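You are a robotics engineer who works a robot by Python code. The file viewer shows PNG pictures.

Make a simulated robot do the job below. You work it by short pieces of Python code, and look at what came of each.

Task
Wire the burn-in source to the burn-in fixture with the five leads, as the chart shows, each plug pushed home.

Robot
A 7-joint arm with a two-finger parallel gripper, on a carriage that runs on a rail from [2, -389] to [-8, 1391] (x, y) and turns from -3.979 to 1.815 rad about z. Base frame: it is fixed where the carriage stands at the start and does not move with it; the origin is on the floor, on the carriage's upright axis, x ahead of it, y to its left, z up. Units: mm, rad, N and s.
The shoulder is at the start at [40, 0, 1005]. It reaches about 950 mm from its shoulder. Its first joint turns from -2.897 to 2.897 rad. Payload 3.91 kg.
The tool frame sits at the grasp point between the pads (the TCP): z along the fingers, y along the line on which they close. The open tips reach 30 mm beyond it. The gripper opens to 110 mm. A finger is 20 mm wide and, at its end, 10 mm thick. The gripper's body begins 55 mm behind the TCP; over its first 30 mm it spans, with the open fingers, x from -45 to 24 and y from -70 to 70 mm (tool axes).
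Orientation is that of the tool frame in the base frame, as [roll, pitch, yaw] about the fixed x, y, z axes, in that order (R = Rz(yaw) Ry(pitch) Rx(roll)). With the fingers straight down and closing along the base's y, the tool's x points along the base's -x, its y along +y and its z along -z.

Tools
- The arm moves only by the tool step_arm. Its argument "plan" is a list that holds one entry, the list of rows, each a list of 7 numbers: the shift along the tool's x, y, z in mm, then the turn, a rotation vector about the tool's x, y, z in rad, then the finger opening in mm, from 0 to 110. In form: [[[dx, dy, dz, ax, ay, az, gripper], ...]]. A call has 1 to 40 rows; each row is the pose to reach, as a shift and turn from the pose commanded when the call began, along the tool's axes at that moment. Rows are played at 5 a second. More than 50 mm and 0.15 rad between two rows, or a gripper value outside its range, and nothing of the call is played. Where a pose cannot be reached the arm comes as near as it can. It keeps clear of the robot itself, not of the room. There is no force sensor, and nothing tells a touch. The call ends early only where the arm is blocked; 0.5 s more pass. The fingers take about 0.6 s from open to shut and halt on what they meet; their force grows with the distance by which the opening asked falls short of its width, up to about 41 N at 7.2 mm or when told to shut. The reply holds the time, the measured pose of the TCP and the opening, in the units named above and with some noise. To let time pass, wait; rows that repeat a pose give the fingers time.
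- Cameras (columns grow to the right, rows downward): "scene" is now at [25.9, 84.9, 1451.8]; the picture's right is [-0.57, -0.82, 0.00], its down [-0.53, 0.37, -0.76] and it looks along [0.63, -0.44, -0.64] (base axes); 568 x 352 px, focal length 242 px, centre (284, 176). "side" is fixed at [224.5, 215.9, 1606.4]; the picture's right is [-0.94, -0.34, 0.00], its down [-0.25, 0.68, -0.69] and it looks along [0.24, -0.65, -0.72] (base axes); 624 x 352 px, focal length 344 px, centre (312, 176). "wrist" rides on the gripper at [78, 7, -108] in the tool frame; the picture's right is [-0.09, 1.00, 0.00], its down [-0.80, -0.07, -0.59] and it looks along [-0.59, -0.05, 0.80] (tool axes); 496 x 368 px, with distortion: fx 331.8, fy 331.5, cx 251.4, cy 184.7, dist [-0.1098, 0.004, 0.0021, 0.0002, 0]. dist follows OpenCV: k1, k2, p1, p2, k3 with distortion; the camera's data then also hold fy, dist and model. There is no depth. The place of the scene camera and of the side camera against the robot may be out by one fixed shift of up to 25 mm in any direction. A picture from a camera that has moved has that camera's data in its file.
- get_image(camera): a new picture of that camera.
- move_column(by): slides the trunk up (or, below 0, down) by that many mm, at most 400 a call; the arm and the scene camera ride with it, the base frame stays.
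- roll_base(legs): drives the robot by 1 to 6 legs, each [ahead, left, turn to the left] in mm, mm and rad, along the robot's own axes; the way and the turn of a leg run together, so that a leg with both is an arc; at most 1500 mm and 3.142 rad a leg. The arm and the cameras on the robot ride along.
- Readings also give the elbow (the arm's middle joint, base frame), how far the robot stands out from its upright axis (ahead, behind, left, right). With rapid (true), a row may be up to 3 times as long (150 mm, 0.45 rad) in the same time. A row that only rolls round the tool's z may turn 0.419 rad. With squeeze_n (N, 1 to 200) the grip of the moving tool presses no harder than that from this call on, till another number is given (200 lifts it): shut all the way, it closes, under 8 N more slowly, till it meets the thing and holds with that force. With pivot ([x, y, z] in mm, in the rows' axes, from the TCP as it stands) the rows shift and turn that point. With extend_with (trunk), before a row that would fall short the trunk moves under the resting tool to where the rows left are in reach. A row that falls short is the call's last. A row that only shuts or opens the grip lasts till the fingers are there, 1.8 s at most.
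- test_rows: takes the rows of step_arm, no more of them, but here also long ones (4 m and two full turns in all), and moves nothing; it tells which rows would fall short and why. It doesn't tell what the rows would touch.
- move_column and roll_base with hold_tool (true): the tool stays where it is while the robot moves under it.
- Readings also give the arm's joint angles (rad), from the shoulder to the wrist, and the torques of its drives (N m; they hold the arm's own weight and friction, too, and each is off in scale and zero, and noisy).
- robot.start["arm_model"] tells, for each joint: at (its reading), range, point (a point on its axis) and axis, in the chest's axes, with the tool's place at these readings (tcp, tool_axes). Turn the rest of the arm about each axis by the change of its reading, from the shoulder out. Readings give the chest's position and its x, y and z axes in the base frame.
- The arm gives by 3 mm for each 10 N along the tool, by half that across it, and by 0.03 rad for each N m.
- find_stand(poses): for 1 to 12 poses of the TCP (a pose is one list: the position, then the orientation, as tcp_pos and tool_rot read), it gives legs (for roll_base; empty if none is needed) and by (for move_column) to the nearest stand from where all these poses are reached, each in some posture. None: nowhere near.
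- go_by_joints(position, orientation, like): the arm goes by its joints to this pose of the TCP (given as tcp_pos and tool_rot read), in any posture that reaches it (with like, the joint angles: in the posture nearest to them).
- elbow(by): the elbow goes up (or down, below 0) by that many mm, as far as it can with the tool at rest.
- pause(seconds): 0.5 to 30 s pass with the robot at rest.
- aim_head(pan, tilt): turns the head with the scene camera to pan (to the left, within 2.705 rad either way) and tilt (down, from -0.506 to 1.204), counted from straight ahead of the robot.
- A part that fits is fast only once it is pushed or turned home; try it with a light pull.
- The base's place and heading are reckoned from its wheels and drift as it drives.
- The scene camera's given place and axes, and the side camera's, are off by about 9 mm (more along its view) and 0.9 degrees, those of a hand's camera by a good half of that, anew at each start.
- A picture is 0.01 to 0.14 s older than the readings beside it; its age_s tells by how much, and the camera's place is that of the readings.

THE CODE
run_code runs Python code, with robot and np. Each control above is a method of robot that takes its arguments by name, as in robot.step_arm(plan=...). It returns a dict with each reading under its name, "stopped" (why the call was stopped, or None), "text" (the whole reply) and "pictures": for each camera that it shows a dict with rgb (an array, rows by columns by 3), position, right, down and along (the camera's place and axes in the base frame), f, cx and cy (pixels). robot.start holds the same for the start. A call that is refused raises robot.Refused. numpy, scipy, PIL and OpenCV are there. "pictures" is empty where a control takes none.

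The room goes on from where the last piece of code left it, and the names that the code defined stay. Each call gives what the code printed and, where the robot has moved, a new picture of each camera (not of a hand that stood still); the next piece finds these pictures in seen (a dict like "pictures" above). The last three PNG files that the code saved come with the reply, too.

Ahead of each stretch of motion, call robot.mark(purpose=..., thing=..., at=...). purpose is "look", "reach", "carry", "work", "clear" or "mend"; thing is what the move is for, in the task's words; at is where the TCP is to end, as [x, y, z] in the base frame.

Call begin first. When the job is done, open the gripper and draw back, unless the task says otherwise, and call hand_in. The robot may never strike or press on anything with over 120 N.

Request:
begin()

```text
The code runs in /workdir/runs/start0.
clock: 0.0
tcp_pos: [202.9, -484.2, 1173.0]
tool_rot: [3.141, 0.001, 3.141]
opening: 110.0
joint angles: [1.342, 0.305, 0.131, 1.311, -0.04, 1.527, -1.215]
joint torques: [-0.2, -15.96, -0.33, -8.46, -0.13, -0.01, 0.02]
elbow: [77.4, -146.7, 1357.0]
trunk travel left (down, up): [-450.0, 140.0]
robot x, y, heading: [0.8, -0.9, 0.001]
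stands out: [253.0, 209.0, 1601.0, 600.0]
chest position: [-0.1, 0.9, 1004.6]
chest axes: [[1.0, 0.0, 0.0], [0.0, 1.0, 0.0], [0.0, 0.0, 1.0]]
head pan, tilt: [-0.609, 0.7]
at 0 s; pictures: scene, wrist, side
```

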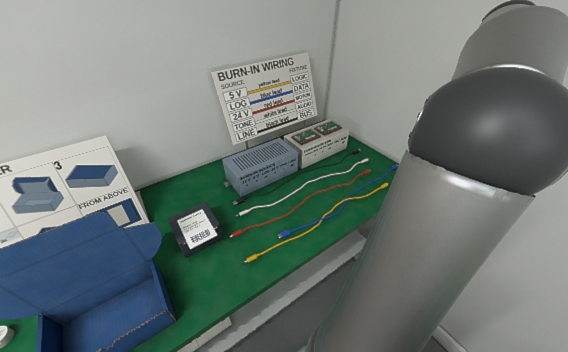

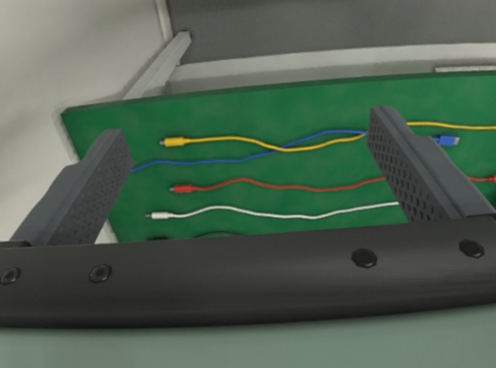

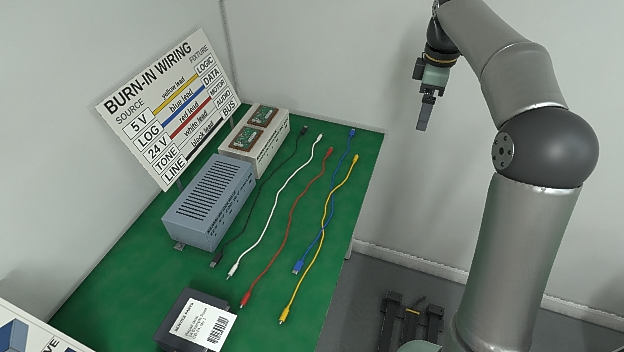

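```python
import numpy as np, cv2
from PIL import Image
s=robot.start
for k,v in s.items():
    if k not in('pictures',): print(k,':',v)
for n,p in s['pictures'].items():
    print(n,{k:(v if k!='rgb' else v.shape) for k,v in p.items()})
def crop(p,box,sc,name):
    rgb=p['rgb'] if isinstance(p,dict) else p
    im=Image.fromarray(rgb).crop(box)
    im=im.resize((im.width*sc,im.height*sc),Image.BICUBIC); im.save(name)
crop(s['pictures']['scene'],(200,40,410,270),5,'a.png')
crop(s['pictures']['side'],(90,20,400,340),4,'b.png')
crop(s['pictures']['wrist'],(0,0,496,368),3,'c.png')
```

```text
stopped : None
text : clock: 0.0
tcp_pos: [202.9, -484.2, 1173.0]
tool_rot: [3.141, 0.001, 3.141]
opening: 110.0
joint angles: [1.342, 0.305, 0.131, 1.311, -0.04, 1.527, -1.215]
joint torques: [-0.2, -15.96, -0.33, -8.46, -0.13, -0.01, 0.02]
elbow: [77.4, -146.7, 1357.0]
trunk travel left (down, up): [-450.0, 140.0]
robot x, y, heading: [0.8, -0.9, 0.001]
stands out: [253.0, 209.0, 1601.0, 600.0]
chest position: [-0.1, 0.9, 1004.6]
chest axes: [[1.0, 0.0, 0.0], [0.0, 1.0, 0.0], [0.0, 0.0, 1.0]]
head pan, tilt: [-0.609, 0.7]
clock : 0.0
tcp_pos : [202.9, -484.2, 1173.0]
tool_rot : [3.141, 0.001, 3.141]
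opening : 110.0
joint angles : [1.342, 0.305, 0.131, 1.311, -0.04, 1.527, -1.215]
joint torques : [-0.2, -15.96, -0.33, -8.46, -0.13, -0.01, 0.02]
elbow : [77.4, -146.7, 1357.0]
trunk travel left (down, up) : [-450.0, 140.0]
robot x, y, heading : [0.8, -0.9, 0.001]
stands out : [253.0, 209.0, 1601.0, 600.0]
chest position : [-0.1, 0.9, 1004.6]
chest axes : [[1.0, 0.0, 0.0], [0.0, 1.0, 0.0], [0.0, 0.0, 1.0]]
head pan, tilt : [-0.609, 0.7]
arm_model : {'at': [1.34146, 0.30631, 0.13073, 1.31109, -0.03927, 1.52681, -1.21475], 'range': [[-2.86234, 2.86234], [-1.46608, 2.05949], [-2.56563, 2.56563], [0.03491, 2.56563], [-2.86234, 2.86234], [-2.00713, 2.00713], [-3.00197, 3.00197]], 'point': [[40.0, 0.0, -160.0], [40.0, 0.0, 0.0], [47.8, -33.5, 108.7], [79.0, -145.3, 351.0], [118.2, -255.2, 383.7], [203.4, -484.5, 372.9], [203.4, -484.5, 302.9]], 'axis': [[0.0, 0.0, -1.0], [0.9738, 0.2273, 0.0], [0.0685, -0.2936, 0.9535], [0.9373, 0.3464, 0.0393], [0.3479, -0.9365, -0.044], [0.9374, 0.3483, 0.0], [0.0, 0.0, -1.0]], 'slides': [False, False, False, False, False, False, False], 'tcp': [203.4, -484.5, 167.9], 'tool_axes': [[-1.0, 0.0003, 0.0], [0.0003, 1.0, 0.0], [0.0, 0.0, -1.0]]}
scene {'position': array([  25.9,   84.9, 1451.8]), 'right': array([-0.5714, -0.8206,  0.    ]), 'down': array([-0.5288,  0.3682, -0.7647]), 'along': array([ 0.6276, -0.437 , -0.6443]), 'f': 242.1, 'cx': 284.0, 'cy': 176.0, 'age_s': 0.075, 'rgb': (352, 568, 3)}
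wrist {'position': array([ 126. , -476.4, 1281. ]), 'right': array([ 8.95e-02,  9.96e-01, -2.00e-04]), 'down': array([ 0.8019, -0.072 ,  0.5932]), 'along': array([ 0.5908, -0.0532, -0.8051]), 'f': 331.8, 'cx': 251.4, 'cy': 184.7, 'fy': 331.5, 'dist': array([-0.1098,  0.004 ,  0.0021,  0.0002,  0.    ]), 'model': 'radial', 'age_s': 0.085, 'rgb': (368, 496, 3)}
side {'position': array([ 224.5,  215.9, 1606.4]), 'right': array([-0.9393, -0.3431,  0.    ]), 'down': array([-0.2481,  0.6791, -0.6909]), 'along': array([ 0.2371, -0.649 , -0.7229]), 'f': 344.5, 'cx': 312.0, 'cy': 176.0, 'age_s': 0.098, 'rgb': (352, 624, 3)}
at 0 s; pictures: a.png, b.png, c.png
```

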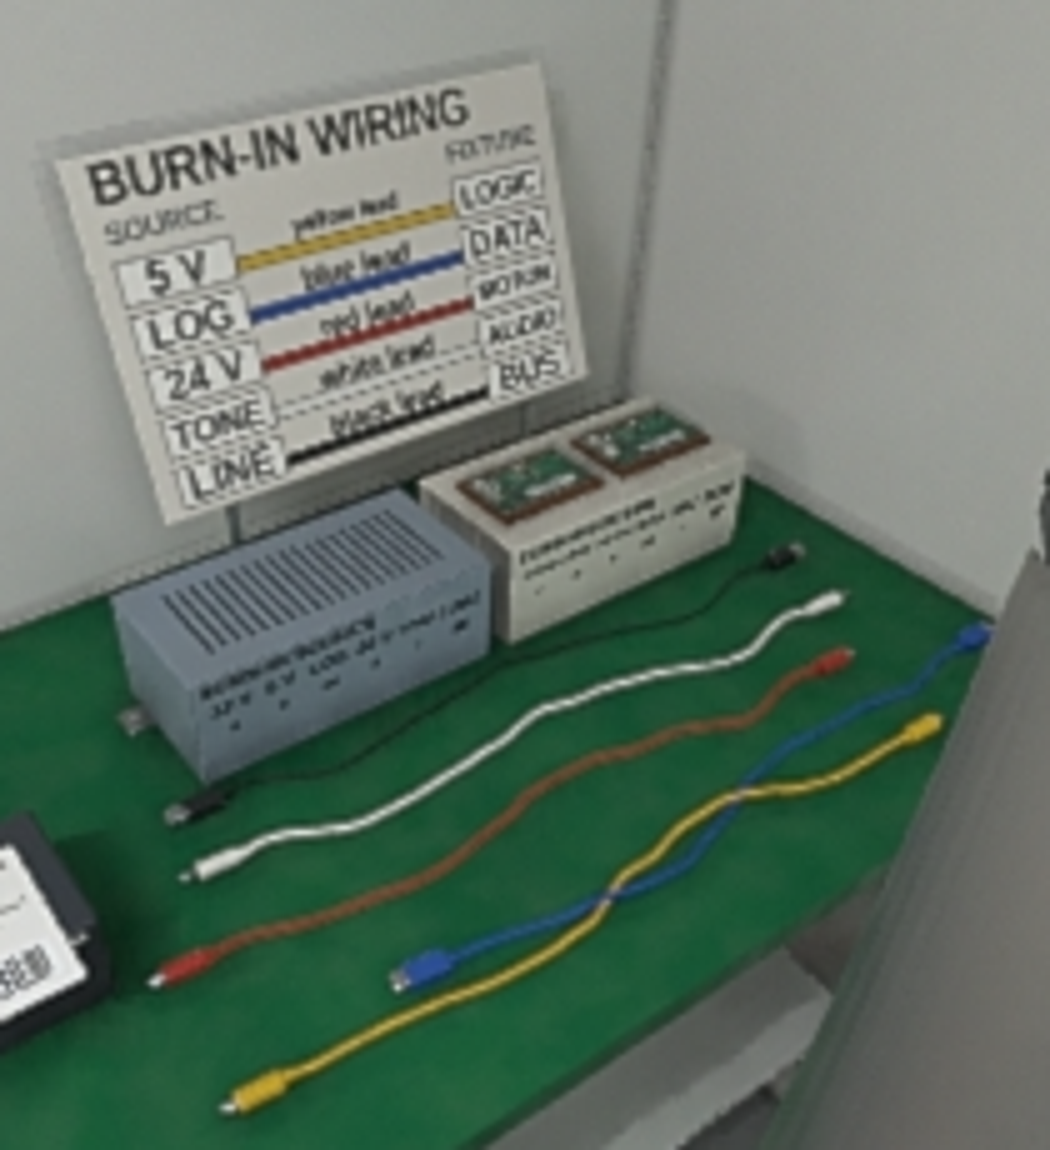

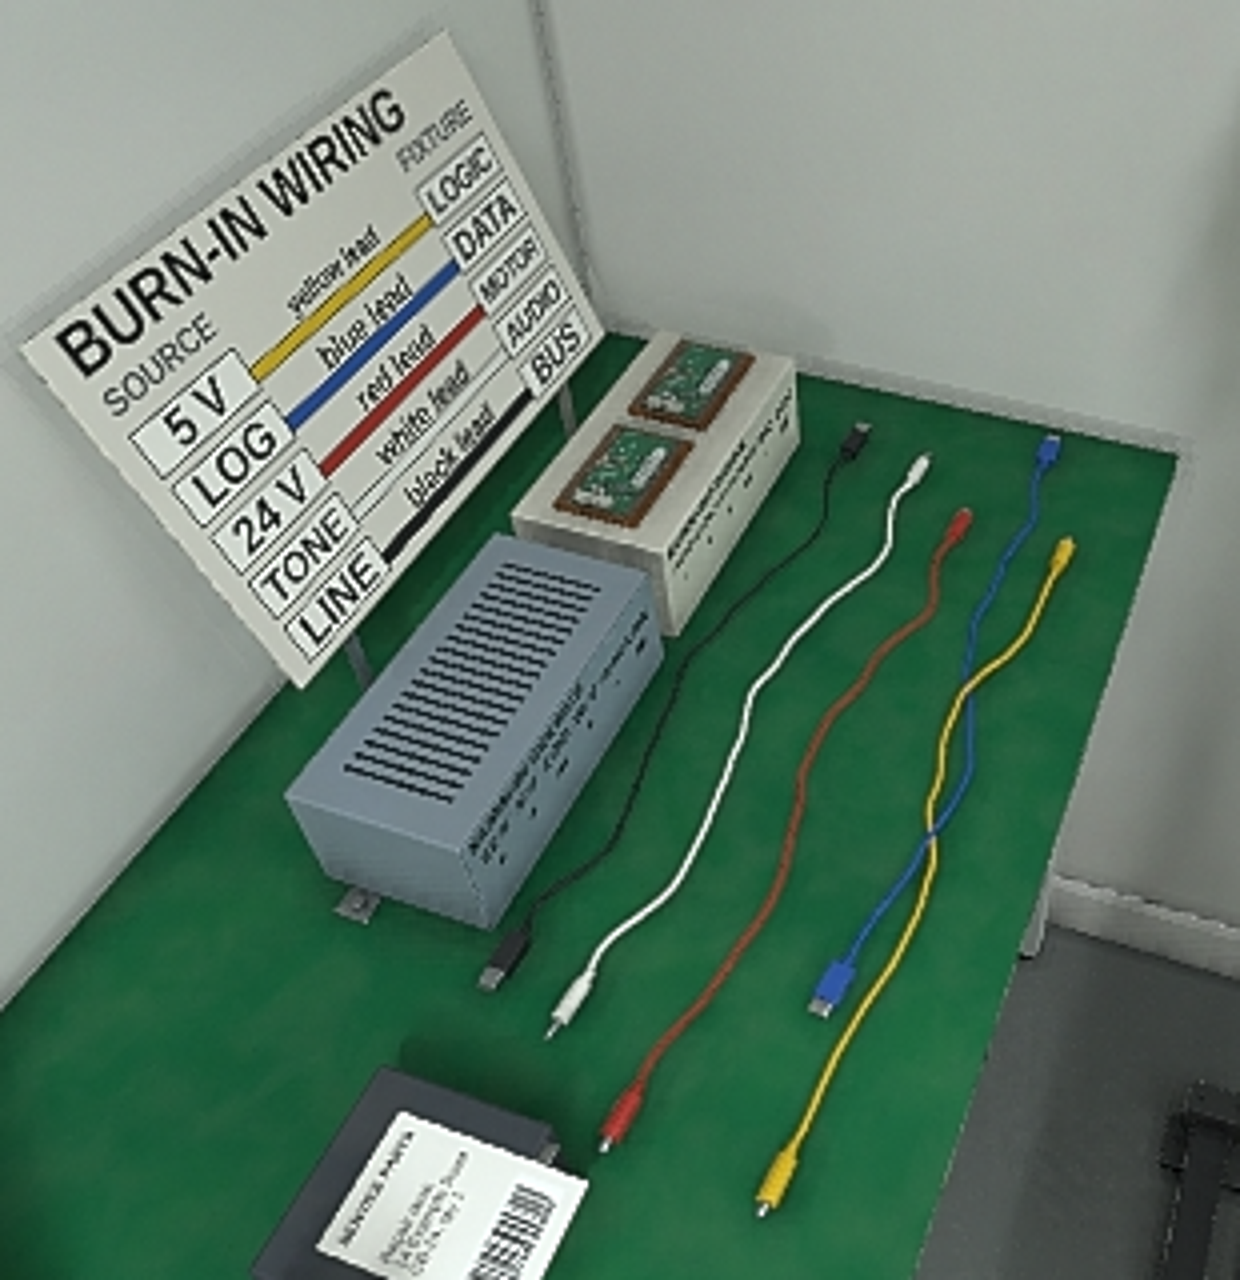

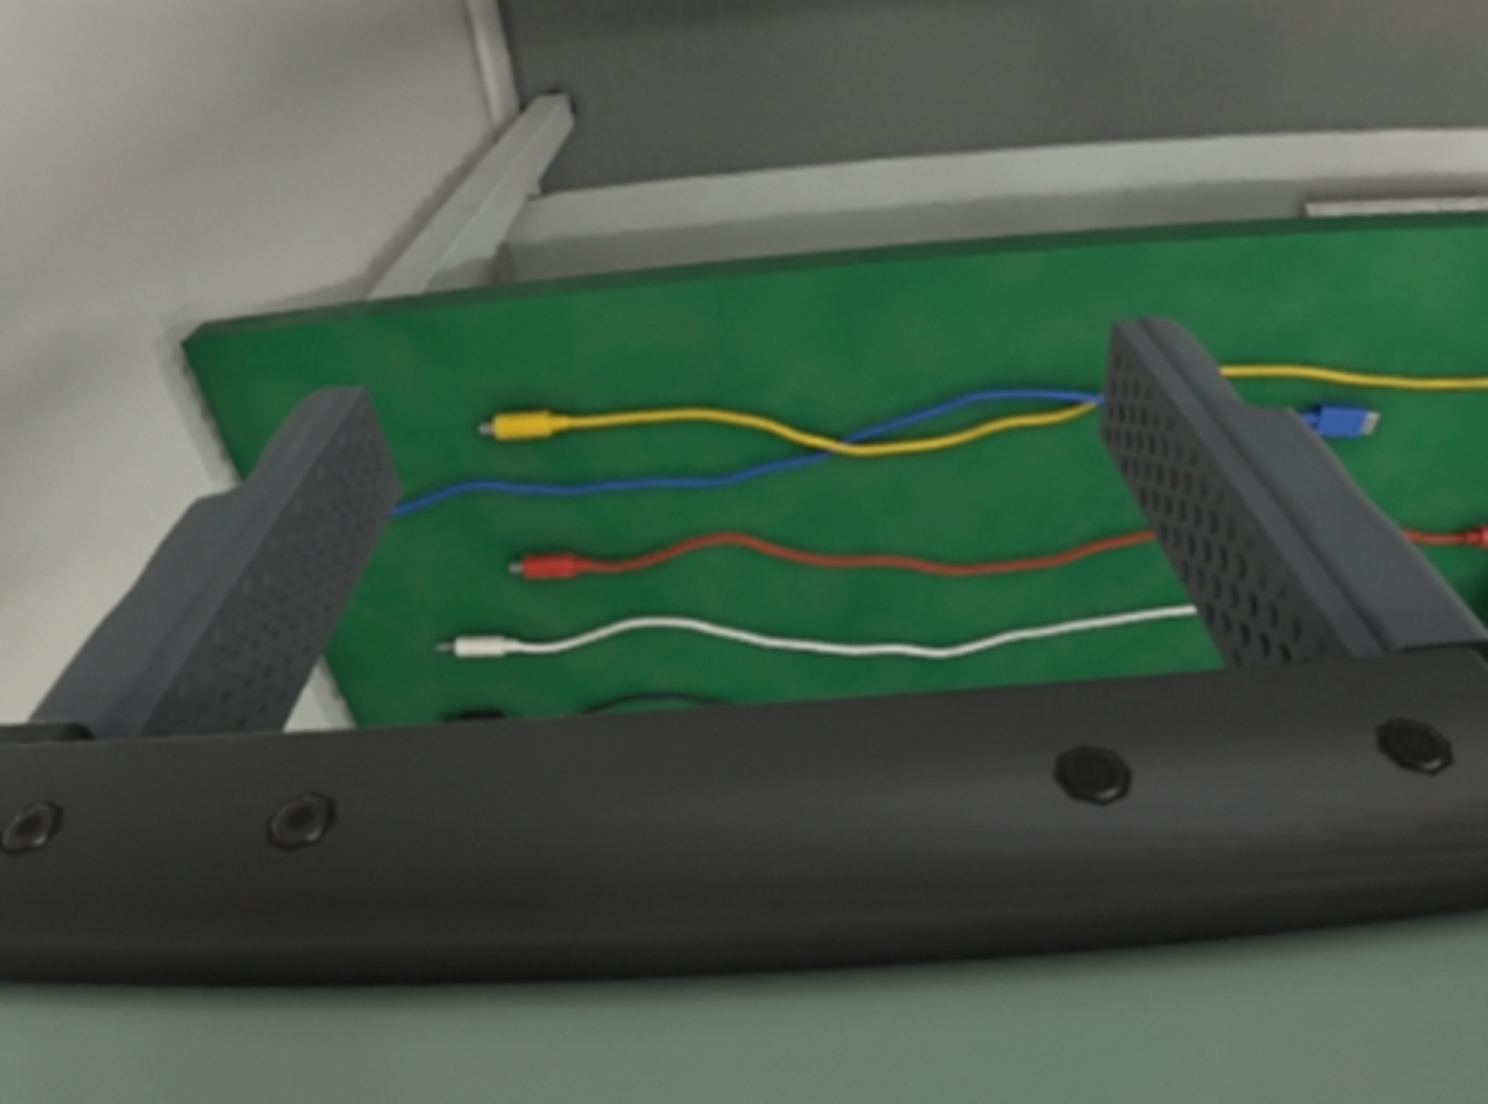

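```python
from scipy.spatial.transform import Rotation as Rot
from scipy.optimize import least_squares
np.set_printoptions(precision=2,suppress=True,linewidth=150)
def grab(cam,n=6):
    ps=[robot.get_image(camera=cam) for i in range(n)]
    p=dict(ps[-1]['pictures'][cam])
    p['rgb']=np.mean([q['pictures'][cam]['rgb'].astype(float) for q in ps],0).round().astype(np.uint8)
    for k in('position','right','down','along'):
        p[k]=np.mean([q['pictures'][cam][k] for q in ps],0)
    p['raw']=ps
    return p
def Kd(p):
    K=np.array([[p['f'],0,p['cx']],[0,p.get('fy',p['f']),p['cy']],[0,0,1.]])
    return K,np.array(p.get('dist',np.zeros(5)),float)
def ray(p,uv):
    K,d=Kd(p)
    x=cv2.undistortPointsIter(np.array([[uv]],float),K,d,None,None,(3,50,1e-9))[0,0]
    v=x[0]*p['right']+x[1]*p['down']+p['along']
    return np.array(p['position'],float),v/np.linalg.norm(v)
def proj(p,X):
    K,d=Kd(p); X=np.atleast_2d(X)-p['position']
    c=np.stack([X@p['right'],X@p['down'],X@p['along']],1)
    return cv2.projectPoints(c,np.zeros(3),np.zeros(3),K,d)[0][:,0]
def tri(obs):
    A=np.zeros((3,3));b=np.zeros(3)
    rs=[ray(p,uv) for p,uv in obs]
    for o,v in rs:
        M=np.eye(3)-np.outer(v,v);A+=M;b+=M@o
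    X=np.linalg.solve(A,b)
    return X,[round(float(np.linalg.norm(np.cross(X-o,v))),1) for o,v in rs]
def onz(p,uv,z):
    o,v=ray(p,uv);return o+v*(z-o[2])/v[2]
S0=grab('scene',10);D0=grab('side',10);W0=grab('wrist',6)
print(S0['raw'][0].keys()); print(S0['raw'][0]['text'])
def sa(x,y):return (200+x/5-.5,40+y/5-.5)
def sb(x,y):return (90+x/4-.5,20+y/4-.5)
def sc(x,y):return (x/3-.5,y/3-.5)
pts={'yelL':((258,1092),(778,1180),None),'yelR':((920,728),(1063,555),(522,425)),'redL':((183,968),(622,1118),None),'redR':((831,661),(959,527),(548,567)),
'whL':((218,864),(573,1000),None),'whR':((824,601),(917,470),(480,646)),'bluL':((427,968),(835,984),(1342,420)),'bluR':((972,636),(1048,452),None),'blkL':((207,803),(510,955),None),'blkR':((780,557),(854,445),None),
'srcTFL':((192,680),(460,850),None),'srcTFR':((492,562),(648,578),None),'srcBFL':((207,782),(490,928),None),'srcBFR':((492,650),(664,657),None),'srcTBL':((113,597),(287,795),None),
'fixTFL':((507,548),(665,548),None),'fixTFR':((745,448),(795,360),None),'fixBFL':((510,643),(675,635),None),'fixBFR':((738,533),(800,440),None),
'chartTL':((55,160),(20,348),None),'chartTR':((540,63),(447,30),None),'chartBL':((167,523),(303,688),None),'chartBR':((588,376),(607,335),None)}
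for k,(a,b,c) in pts.items():
    print(k,*tri([(S0,sa(*a)),(D0,sb(*b))]), tri([(S0,sa(*a)),(D0,sb(*b)),(W0,sc(*c))]) if c else '')
crop(S0,(215,110,360,205),9,'a.png')
crop(D0,(190,95,310,265),8,'b.png')
```

```text
dict_keys(['stopped', 'text', 'taken', 'pictures'])
taken
yelL [390.89 -54.89 826.18] [0.6, 0.6] 
yelR [ 375.83 -624.37  818.15] [4.5, 4.5] (array([ 374.23, -624.72,  816.45]), [5.6, 4.2, 4.2])
redL [489.56 -56.23 830.79] [0.3, 0.3] 
redR [ 466.98 -625.06  822.52] [5.9, 5.9] (array([ 468.15, -630.35,  816.55]), [7.0, 5.3, 3.3])
whL [ 553.74 -113.66  830.13] [0.6, 0.6] 
whR [ 524.33 -681.53  824.87] [6.3, 6.3] (array([ 525.5 , -686.87,  818.53]), [7.9, 5.3, 4.4])
bluL [ 407.13 -183.34  823.26] [0.9, 0.9] (array([ 404.53, -182.51,  823.19]), [2.9, 2.3, 4.8])
bluR [ 423.01 -750.26  820.8 ] [6.2, 6.2] 
blkL [ 608.14 -131.05  829.63] [3.5, 3.5] 
blkR [ 586.67 -690.86  830.86] [8.1, 8.1] 
srcTFL [ 624.8  -140.09  927.11] [4.5, 4.5] 
srcTFR [ 632.42 -397.78  915.76] [6.4, 6.4] 
srcBFL [ 631.97 -143.9   825.64] [1.9, 1.9] 
srcBFR [ 634.79 -403.83  824.33] [6.4, 6.4] 
srcTBL [ 747.04 -137.88  925.16] [2.9, 2.9] 
fixTFL [ 623.06 -407.89  933.86] [2.0, 2.0] 
fixTFR [ 626.81 -663.45  931.32] [8.3, 8.3] 
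fixBFL [ 638.4  -427.72  820.77] [4.1, 4.1] 
fixBFR [ 635.65 -685.6   830.08] [10.7, 10.7] 
chartTL [ 841.31 -186.51 1200.14] [4.3, 4.3] 
chartTR [ 853.15 -600.92 1198.36] [7.6, 7.6] 
chartBL [ 764.05 -194.01  958.98] [3.7, 3.7] 
chartBR [ 771.66 -609.93  955.61] [7.4, 7.4]
at 0 s; pictures: a.png, b.png
```

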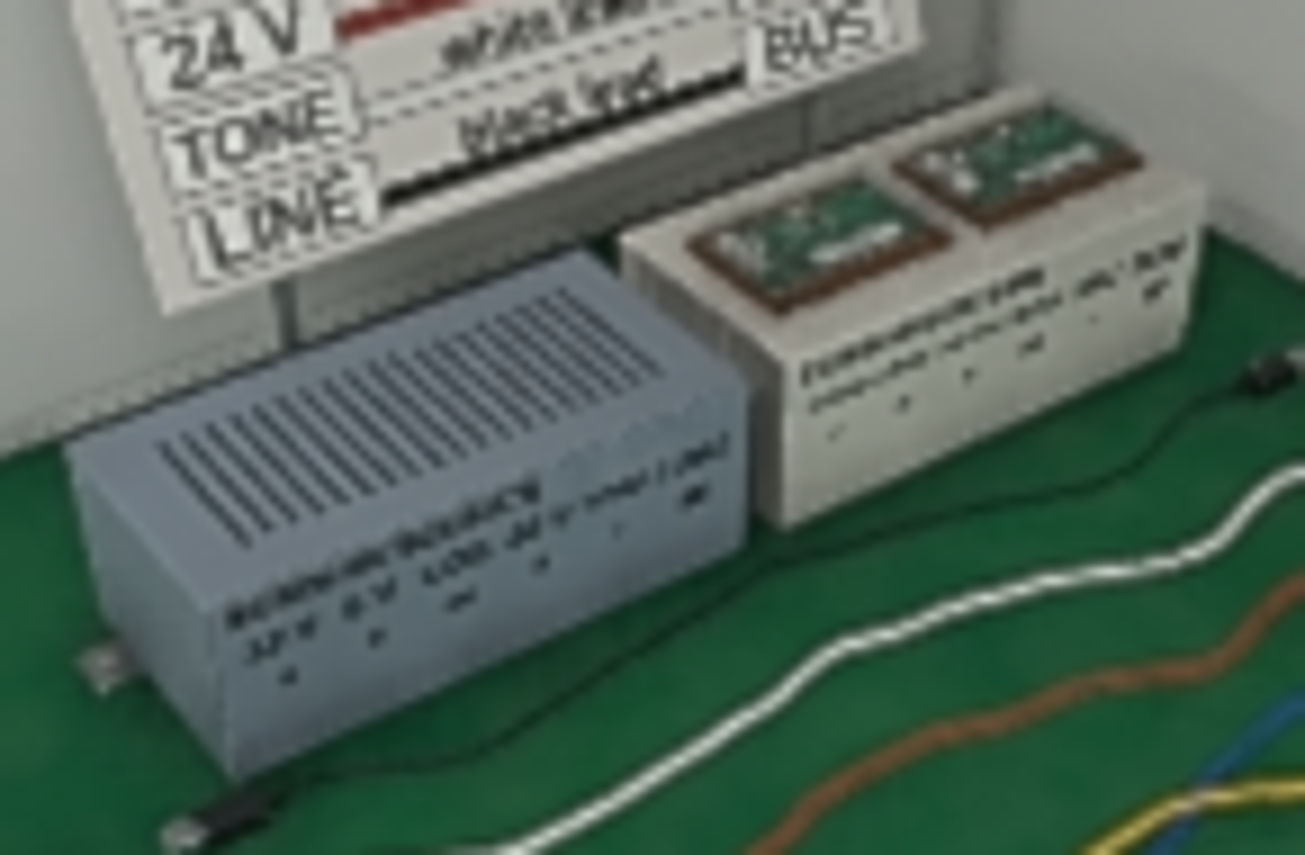

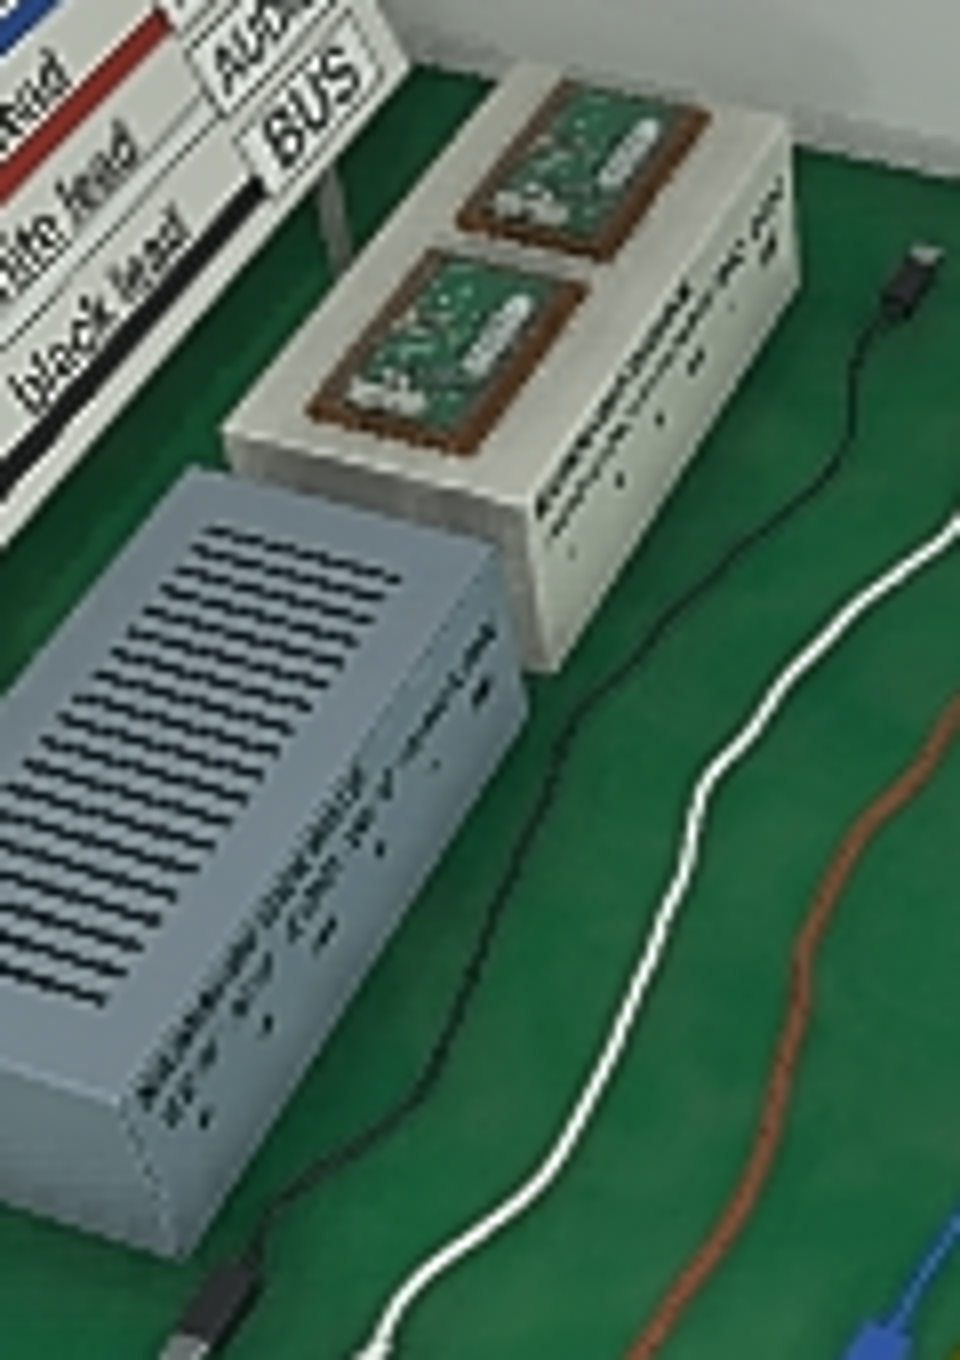

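```python
for nm,uv in {'corner':sb(1178,458),'edge1':sb(920,1275),'back':sb(800,378),'back2':sb(607,335),'backedge':sb(0,1010)}.items(): print(nm,onz(D0,uv,820))
for nm,uv in {'corner':sc(185,345),'side':sc(358,728),'front':sc(1480,228)}.items(): print('w',nm,onz(W0,uv,815))
print('wall floor', onz(D0,(352,252),0), onz(D0,(450,279),0), onz(W0,sc(515,120),0),onz(W0,sc(497,0),0))
print('scene',onz(S0,sa(750,478),820),onz(S0,sa(995,622),820))
def Rm(rpy): return Rot.from_euler('xyz',rpy).as_matrix()
def Rdown(yaw=0,tilt=0):
    # yaw: heading of the tool's -x (plug direction); tilt: fingers lean toward that heading
    R0=np.diag([-1.,1,-1])
    return Rot.from_euler('z',yaw).as_matrix()@Rot.from_euler('y',-tilt).as_matrix()@R0
def rpy(R): return Rot.from_matrix(R).as_euler('xyz').tolist()
print(Rdown(0,0.5))
poses=[[608,-131,848]+rpy(Rdown(1.57)),[390,-55,848]+rpy(Rdown(1.57)),[423,-750,848]+rpy(Rdown(-1.57)),[587,-690,848]+rpy(Rdown(-1.57)),[610,-660,895]+rpy(Rdown(0)),[610,-207,895]+rpy(Rdown(0)),[376,-625,848]+rpy(Rdown(-1.57))]
print(robot.find_stand(poses=poses)['text'])
crop(D0,(300,0,624,352),3,'a.png')
```

```text
corner [ 311.97 -773.46  820.  ]
edge1 [299.37 -36.63 820.  ]
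back [ 675.27 -767.9   820.  ]
back2 [ 881.97 -768.05  820.  ]
backedge [889.94  11.31 820.  ]
w corner [ 304.21 -792.44  815.  ]
w side [ 589.13 -790.8   815.  ]
w front [ 296.34 -127.9   815.  ]
wall floor [ 359.03 -773.32    0.  ] [-144.22 -792.39    0.  ] [ 371.21 -797.66    0.  ] [ 231.52 -790.49    0.  ]
scene [ 715.63 -799.69  820.  ] [ 425.97 -794.4   820.  ]
[[-0.88  0.    0.48]
 [ 0.    1.    0.  ]
 [-0.48  0.   -0.88]]
legs: [[2.2, -369.2, 0.0]]
by: 0.0
at 0 s; pictures: scene, wrist, side, a.png
```

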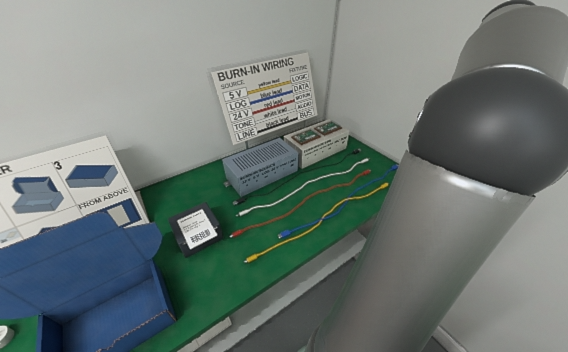

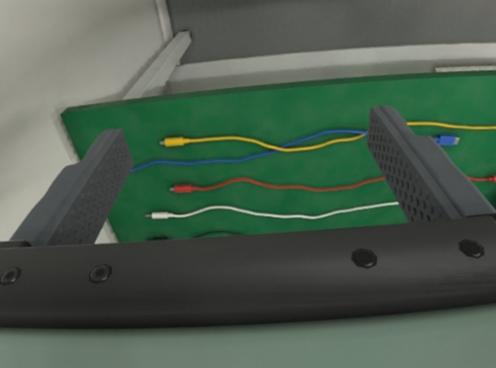

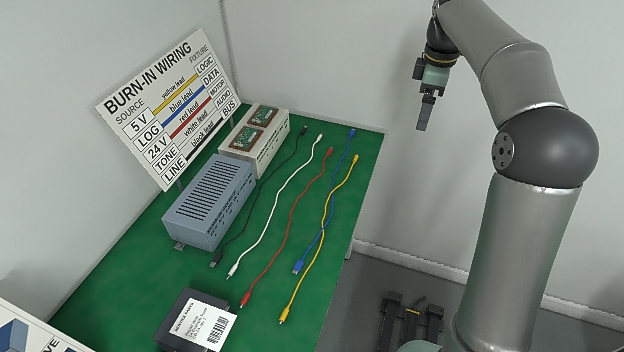

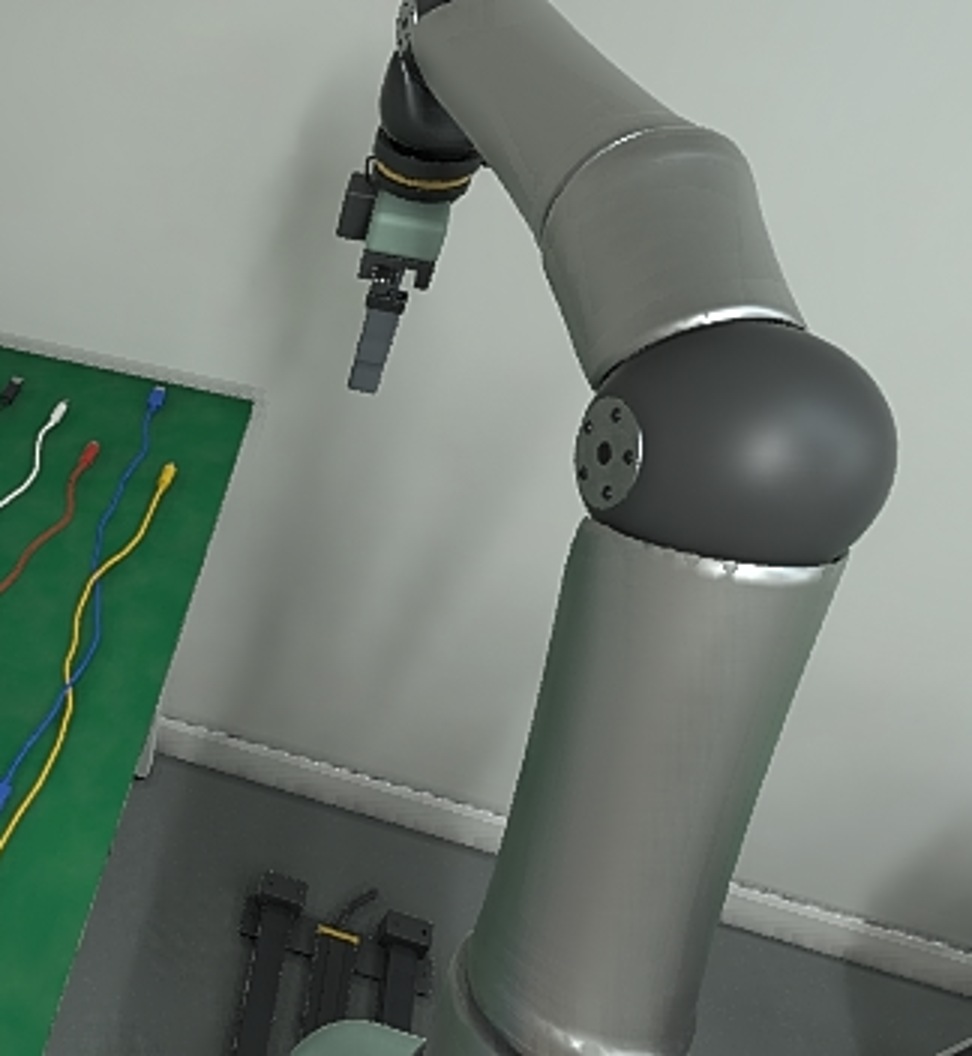

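```python
np.set_printoptions(precision=4,suppress=True)
for q in W0['raw']:
    p=q['pictures']['wrist'];print(p['position'],p['right'],p['down'],p['along'],p['age_s'])
np.set_printoptions(precision=2,suppress=True)
from scipy.spatial.transform import Slerp
CMD={'p':np.array([203.4,-484.4,1172.8]),'R':np.diag([-1.,1,-1]),'g':110.}
def path(wps,vmax=40,wmax=0.12,smooth=0.0,minrows=2,ease=True):
    """wps: list of (p,R,g); returns the poses of the rows, corners rounded, eased at both ends"""
    P=[CMD['p']]+[np.array(w[0],float) for w in wps];Rs=[CMD['R']]+[w[1] for w in wps];G=[CMD['g']]+[w[2] for w in wps]
    d=[max(np.linalg.norm(P[i+1]-P[i])/vmax,Rot.from_matrix(Rs[i].T@Rs[i+1]).magnitude()/wmax,1e-3) for i in range(len(wps))]
    T=np.r_[0,np.cumsum(d)];sl=Slerp(T,Rot.from_matrix(np.array(Rs)));P=np.array(P)
    n=max(minrows,int(np.ceil(T[-1]))+(2 if ease and T[-1]>2 else 0))
    v=np.ones(n)
    if ease and n>=5: v[0]=v[-1]=0.35;v[1]=v[-2]=0.75
    ts=np.cumsum(v)/v.sum()*T[-1];out=[]
    for t in ts:
        t=min(t,T[-1]);w=min(smooth,t,T[-1]-t);tt=np.clip(t+np.linspace(-w,w,9),0,T[-1])
        out.append((np.array([np.interp(tt,T,P[:,k]).mean() for k in range(3)]),sl(tt).mean().as_matrix(),float(np.interp(t,T,G))))
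    return out
def torows(poses):
    return [list(map(float,np.r_[CMD['R'].T@(p-CMD['p']),Rot.from_matrix(CMD['R'].T@R).as_rotvec(),g])) for p,R,g in poses]
LOG=[]
def play(poses,**kw):
    r=robot.step_arm(plan=[torows(poses)],**kw)
    CMD['p'],CMD['R'],CMD['g']=np.array(poses[-1][0],float),poses[-1][1],poses[-1][2]
    LOG.append(r)
    e=Rot.from_matrix(Rm(r['tool_rot'])@CMD['R'].T).as_rotvec()
    print('t',r['clock'],'stopped',r['stopped'],'tcp',r['tcp_pos'],'err',np.array(r['tcp_pos'])-CMD['p'],'rot err mrad',e*1000,'open',r['opening'],'\n  q',r['joint angles'],'tau',r['joint torques'],'chest',r['chest position'])
    return r
def test(poses): print(robot.test_rows(plan=[torows(poses)])['text'])
ps=path([([535,-560,975],Rdown(0,0.7),110)])
print(len(ps));test(ps)
```

```text
[ 126.  -476.4 1281. ] [ 0.0895  0.996  -0.0002] [ 0.8019 -0.072   0.5932] [ 0.5908 -0.0532 -0.8051] 0.085
[ 126.  -476.4 1281. ] [ 0.0895  0.996  -0.0002] [ 0.8019 -0.072   0.5932] [ 0.5908 -0.0532 -0.8051] 0.085
[ 126.  -476.4 1281. ] [ 0.0895  0.996  -0.0002] [ 0.8019 -0.072   0.5932] [ 0.5908 -0.0532 -0.8051] 0.085
[ 126.  -476.4 1281. ] [ 0.0895  0.996  -0.0002] [ 0.8019 -0.072   0.5932] [ 0.5908 -0.0532 -0.8051] 0.085
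[ 126.  -476.4 1281. ] [ 0.0895  0.996  -0.0002] [ 0.8019 -0.072   0.5932] [ 0.5908 -0.0532 -0.8051] 0.085
[ 126.  -476.4 1281. ] [ 0.0895  0.996  -0.0002] [ 0.8019 -0.072   0.5932] [ 0.5908 -0.0532 -0.8051] 0.085
12
every row is in reach
at 0 s; pictures: scene, wrist, side
```

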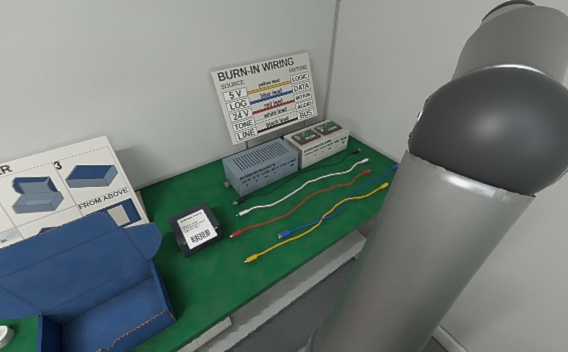

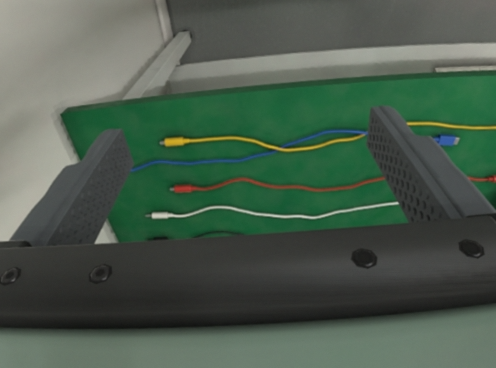

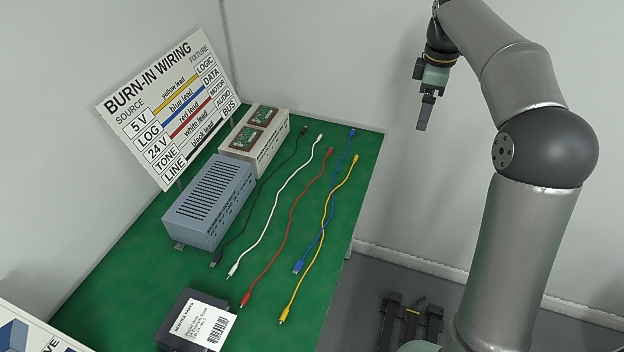

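```python
print('diff between stills',np.abs(W0['raw'][0]['pictures']['wrist']['rgb'].astype(int)-W0['raw'][1]['pictures']['wrist']['rgb']).mean())
robot.mark(purpose="look",thing="socket labels of the burn-in fixture",at=[535,-560,975])
r=play(ps)
W1=grab('wrist',3)
print(W1['position'],W1['right'],W1['down'],W1['along'])
def show(p,name,box=(0,0,496,368),sc=3,flip=True):
    rgb=p['rgb'] if isinstance(p,dict) else p
    im=Image.fromarray(rgb).crop(box);im=im.resize((im.width*sc,im.height*sc),Image.BICUBIC)
    if flip: im=im.rotate(180)
    im.save(name)
show(W1,'a.png')
```

```text
diff between stills 1.8186214352501169
t 2.9 stopped None tcp [533.6, -560.3, 973.8] err [-1.4 -0.3 -1.2] rot err mrad [ 1.22 -0.   -0.57] open 110.0 
  q [1.171, 0.899, 0.356, 1.047, 0.398, 0.862, -1.204] tau [-1.22, -24.45, 2.36, -8.44, 0.39, -0.22, 0.07] chest [-0.3, 0.8, 1004.6]
[ 403.6 -552.2 1008.1] [0.07 1.   0.06] [ 0.23 -0.07  0.97] [ 0.97 -0.05 -0.23]
at 3 s; pictures: scene, wrist, side, a.png
```

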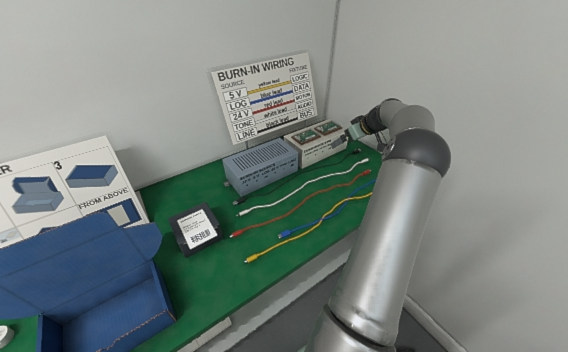

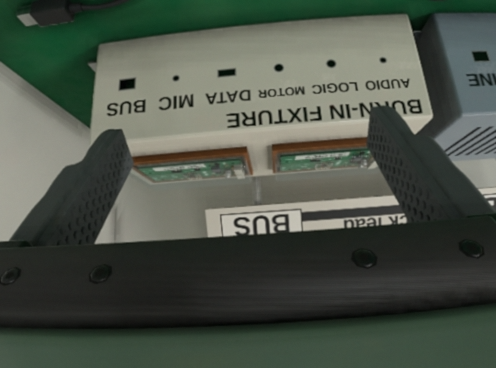

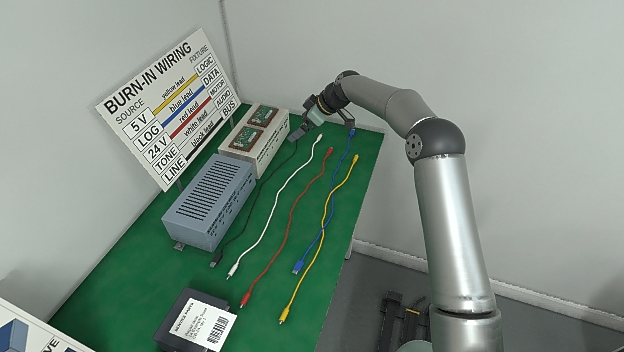

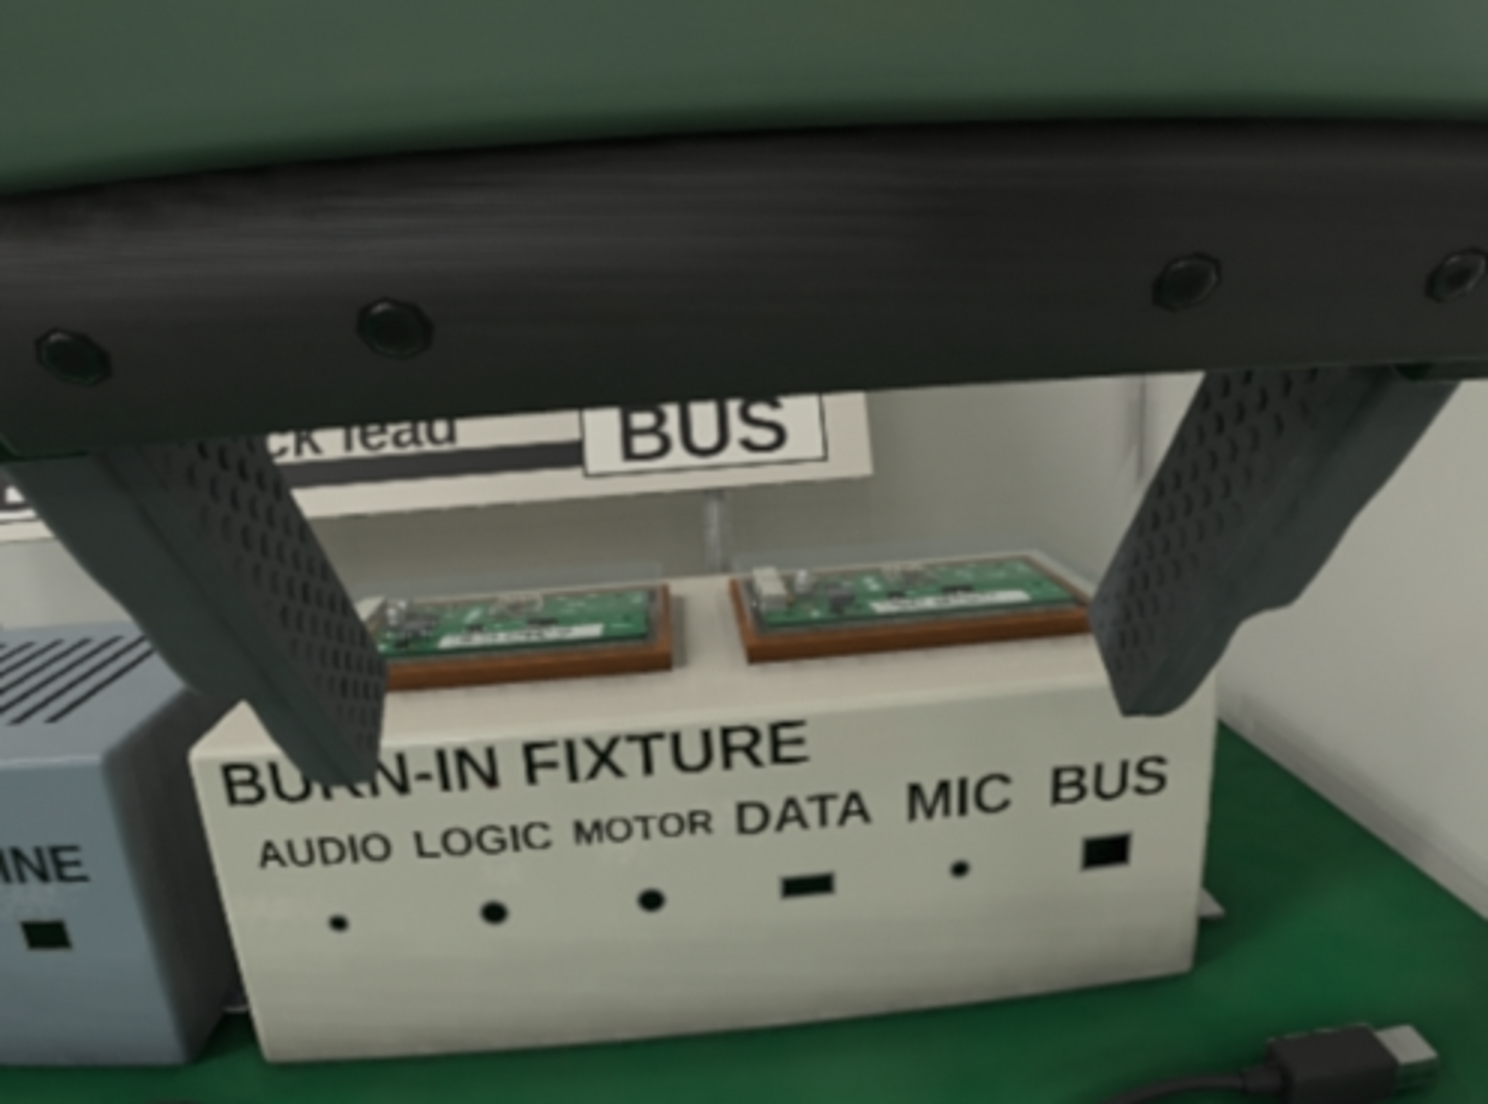

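```python
W1=grab('wrist',8)
robot.mark(purpose="reach",thing="stand in front of the burn-in source and fixture",at=[535,-560,975])
r=robot.roll_base(legs=[[2.1,-360,0]],hold_tool=True)
print(r['text'])
W2=grab('wrist',8)
print(W1['position'],W2['position'],W2['right'],W2['down'],W2['along'])
show(W2,'a.png')
```

```text
clock: 10.4
tcp_pos: [535.0, -558.3, 974.8]
tool_rot: [3.14, 0.7, -3.14]
opening: 110.0
joint angles: [1.096, 0.319, 0.675, 2.112, 0.686, 0.195, -1.147]
joint torques: [-0.85, -12.26, 1.36, -7.34, 0.0, -0.35, 0.04]
elbow: [128.6, -479.4, 1358.6]
trunk travel left (down, up): [-450.0, 140.0]
robot x, y, heading: [0.6, -360.2, 0.004]
stands out: [559.0, 209.0, 1962.0, 270.0]
chest position: [2.6, -361.0, 1005.4]
chest axes: [[1.0, 0.004, 0.0], [-0.004, 1.0, 0.0004], [0.0, -0.0004, 1.0]]
head pan, tilt: [-0.609, 0.7]
[ 403.6 -552.2 1008.1] [ 405.8 -551.9 1007.6] [0.06 1.   0.06] [ 0.23 -0.07  0.97] [ 0.97 -0.05 -0.23]
at 10 s; pictures: scene, wrist, side, a.png
```

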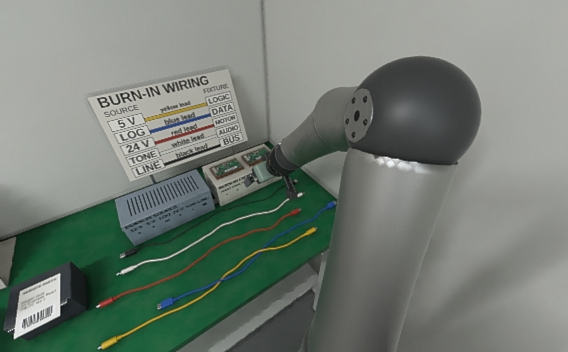

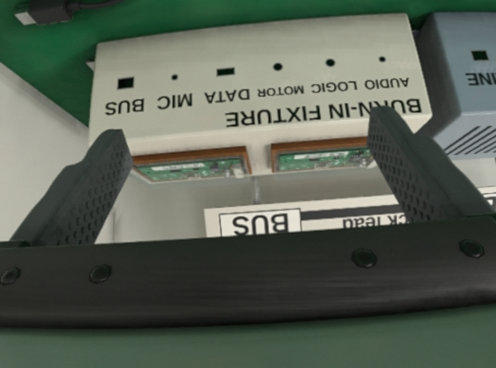

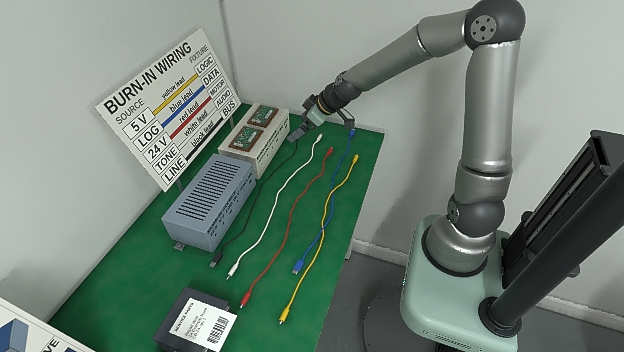

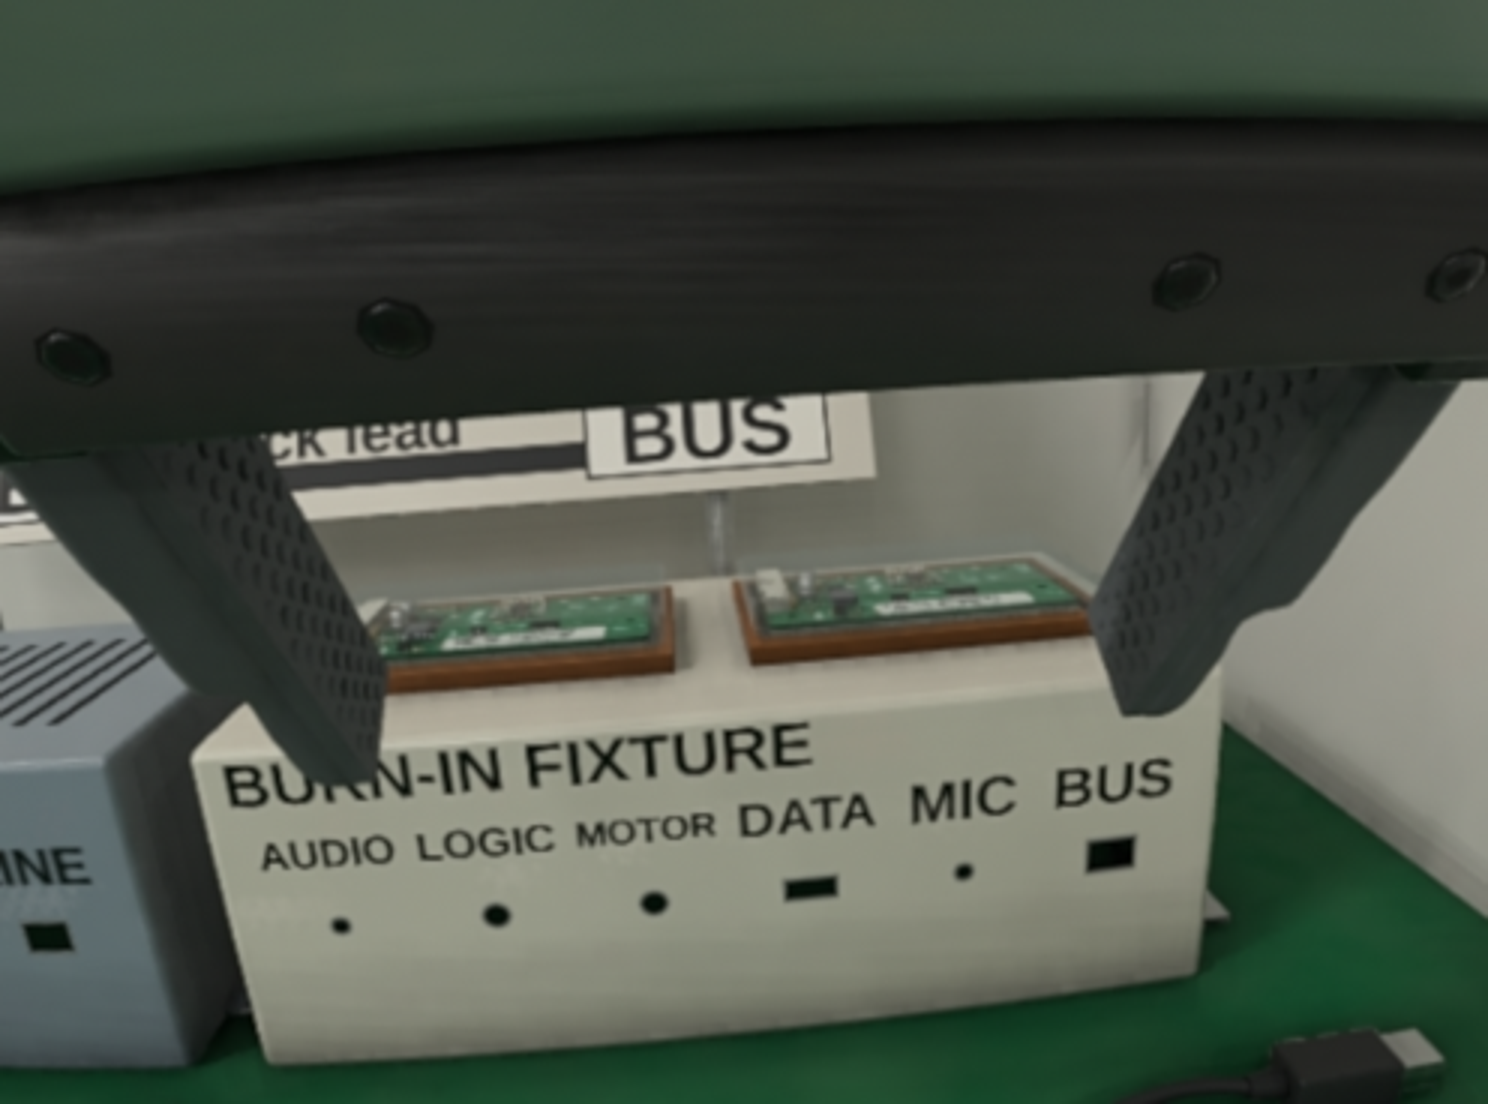

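```python
np.set_printoptions(precision=4,suppress=True)
def camR(p):
    M=np.stack([p['right'],p['down'],p['along']],1);u,_,vt=np.linalg.svd(M);return u@vt
for p,rr in((W0,robot.start),(W1,LOG[0]),(W2,r)):
    R=Rm(rr['tool_rot']);print(R.T@(p['position']-np.array(rr['tcp_pos'])),(R.T@camR(p)).T.ravel())
print(rr['pictures'].keys())
print(LOG[0]['pictures']['wrist']['position'],W1['position'],[q['pictures']['wrist']['position'] for q in W1['raw']])
XR0=np.diag([-1.,1,-1]).T@camR(W0); Xt0=np.array([78,7,-108.])
def toolcam(XR,Xt):
    return dict(position=Xt,right=XR[:,0],down=XR[:,1],along=XR[:,2],f=W0['f'],fy=W0['fy'],cx=W0['cx'],cy=W0['cy'],dist=W0['dist'])
TC=toolcam(XR0,Xt0)
def overlay(p,name,box,sc,pts=(),lines=(),gain=1.0,gamma=1.0):
    rgb=p['rgb'] if isinstance(p,dict) else p
    a=(np.clip((rgb/255.)**gamma*gain,0,1)*255).astype(np.uint8)
    im=np.array(Image.fromarray(a).crop(box).resize(((box[2]-box[0])*sc,(box[3]-box[1])*sc),Image.BICUBIC))
    f=lambda q:(int(round((q[0]-box[0]+.5)*sc-.5)),int(round((q[1]-box[1]+.5)*sc-.5)))
    for q in pts: cv2.drawMarker(im,f(q),(255,0,255),cv2.MARKER_CROSS,11,1)
    for L in lines:
        for a_,b_ in zip(L[:-1],L[1:]): cv2.line(im,f(a_),f(b_),(0,255,255),1,cv2.LINE_AA)
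    if name: Image.fromarray(im).save(name)
    return im
L=[proj(TC,np.array([[10,s*55,z] for z in np.linspace(-30,30,7)]+[[-10,s*55,z] for z in np.linspace(30,-30,7)],float)) for s in(1,-1)]
print(L[0][6:8],L[1][6:8])
overlay(W0,'a.png',(340,90,496,250),7,lines=L,gamma=0.7)
overlay(W0,'b.png',(0,110,156,270),7,lines=L,gamma=0.7)
```

```text
[  76.7966    7.8185 -108.0722] [-0.0889  0.996   0.0008 -0.8025 -0.0711 -0.5924 -0.59   -0.0534  0.8056]
[  77.3426    8.0681 -109.9779] [-0.0882  0.9961 -0.001  -0.8003 -0.0714 -0.5953 -0.593  -0.0517  0.8035]
[  77.6793    6.7783 -108.3024] [-0.0869  0.9962 -0.001  -0.8006 -0.0704 -0.5951 -0.5929 -0.051   0.8037]
dict_keys([])
Traceback (most recent call last):
  File "code7", line 8, in <module>
    print(LOG[0]['pictures']['wrist']['position'],W1['position'],[q['pictures']['wrist']['position'] for q in W1['raw']])
          ~~~~~~~~~~~~~~~~~~^^^^^^^^^
KeyError: 'wrist'
at 10 s; pictures: none, as the robot has not moved
```

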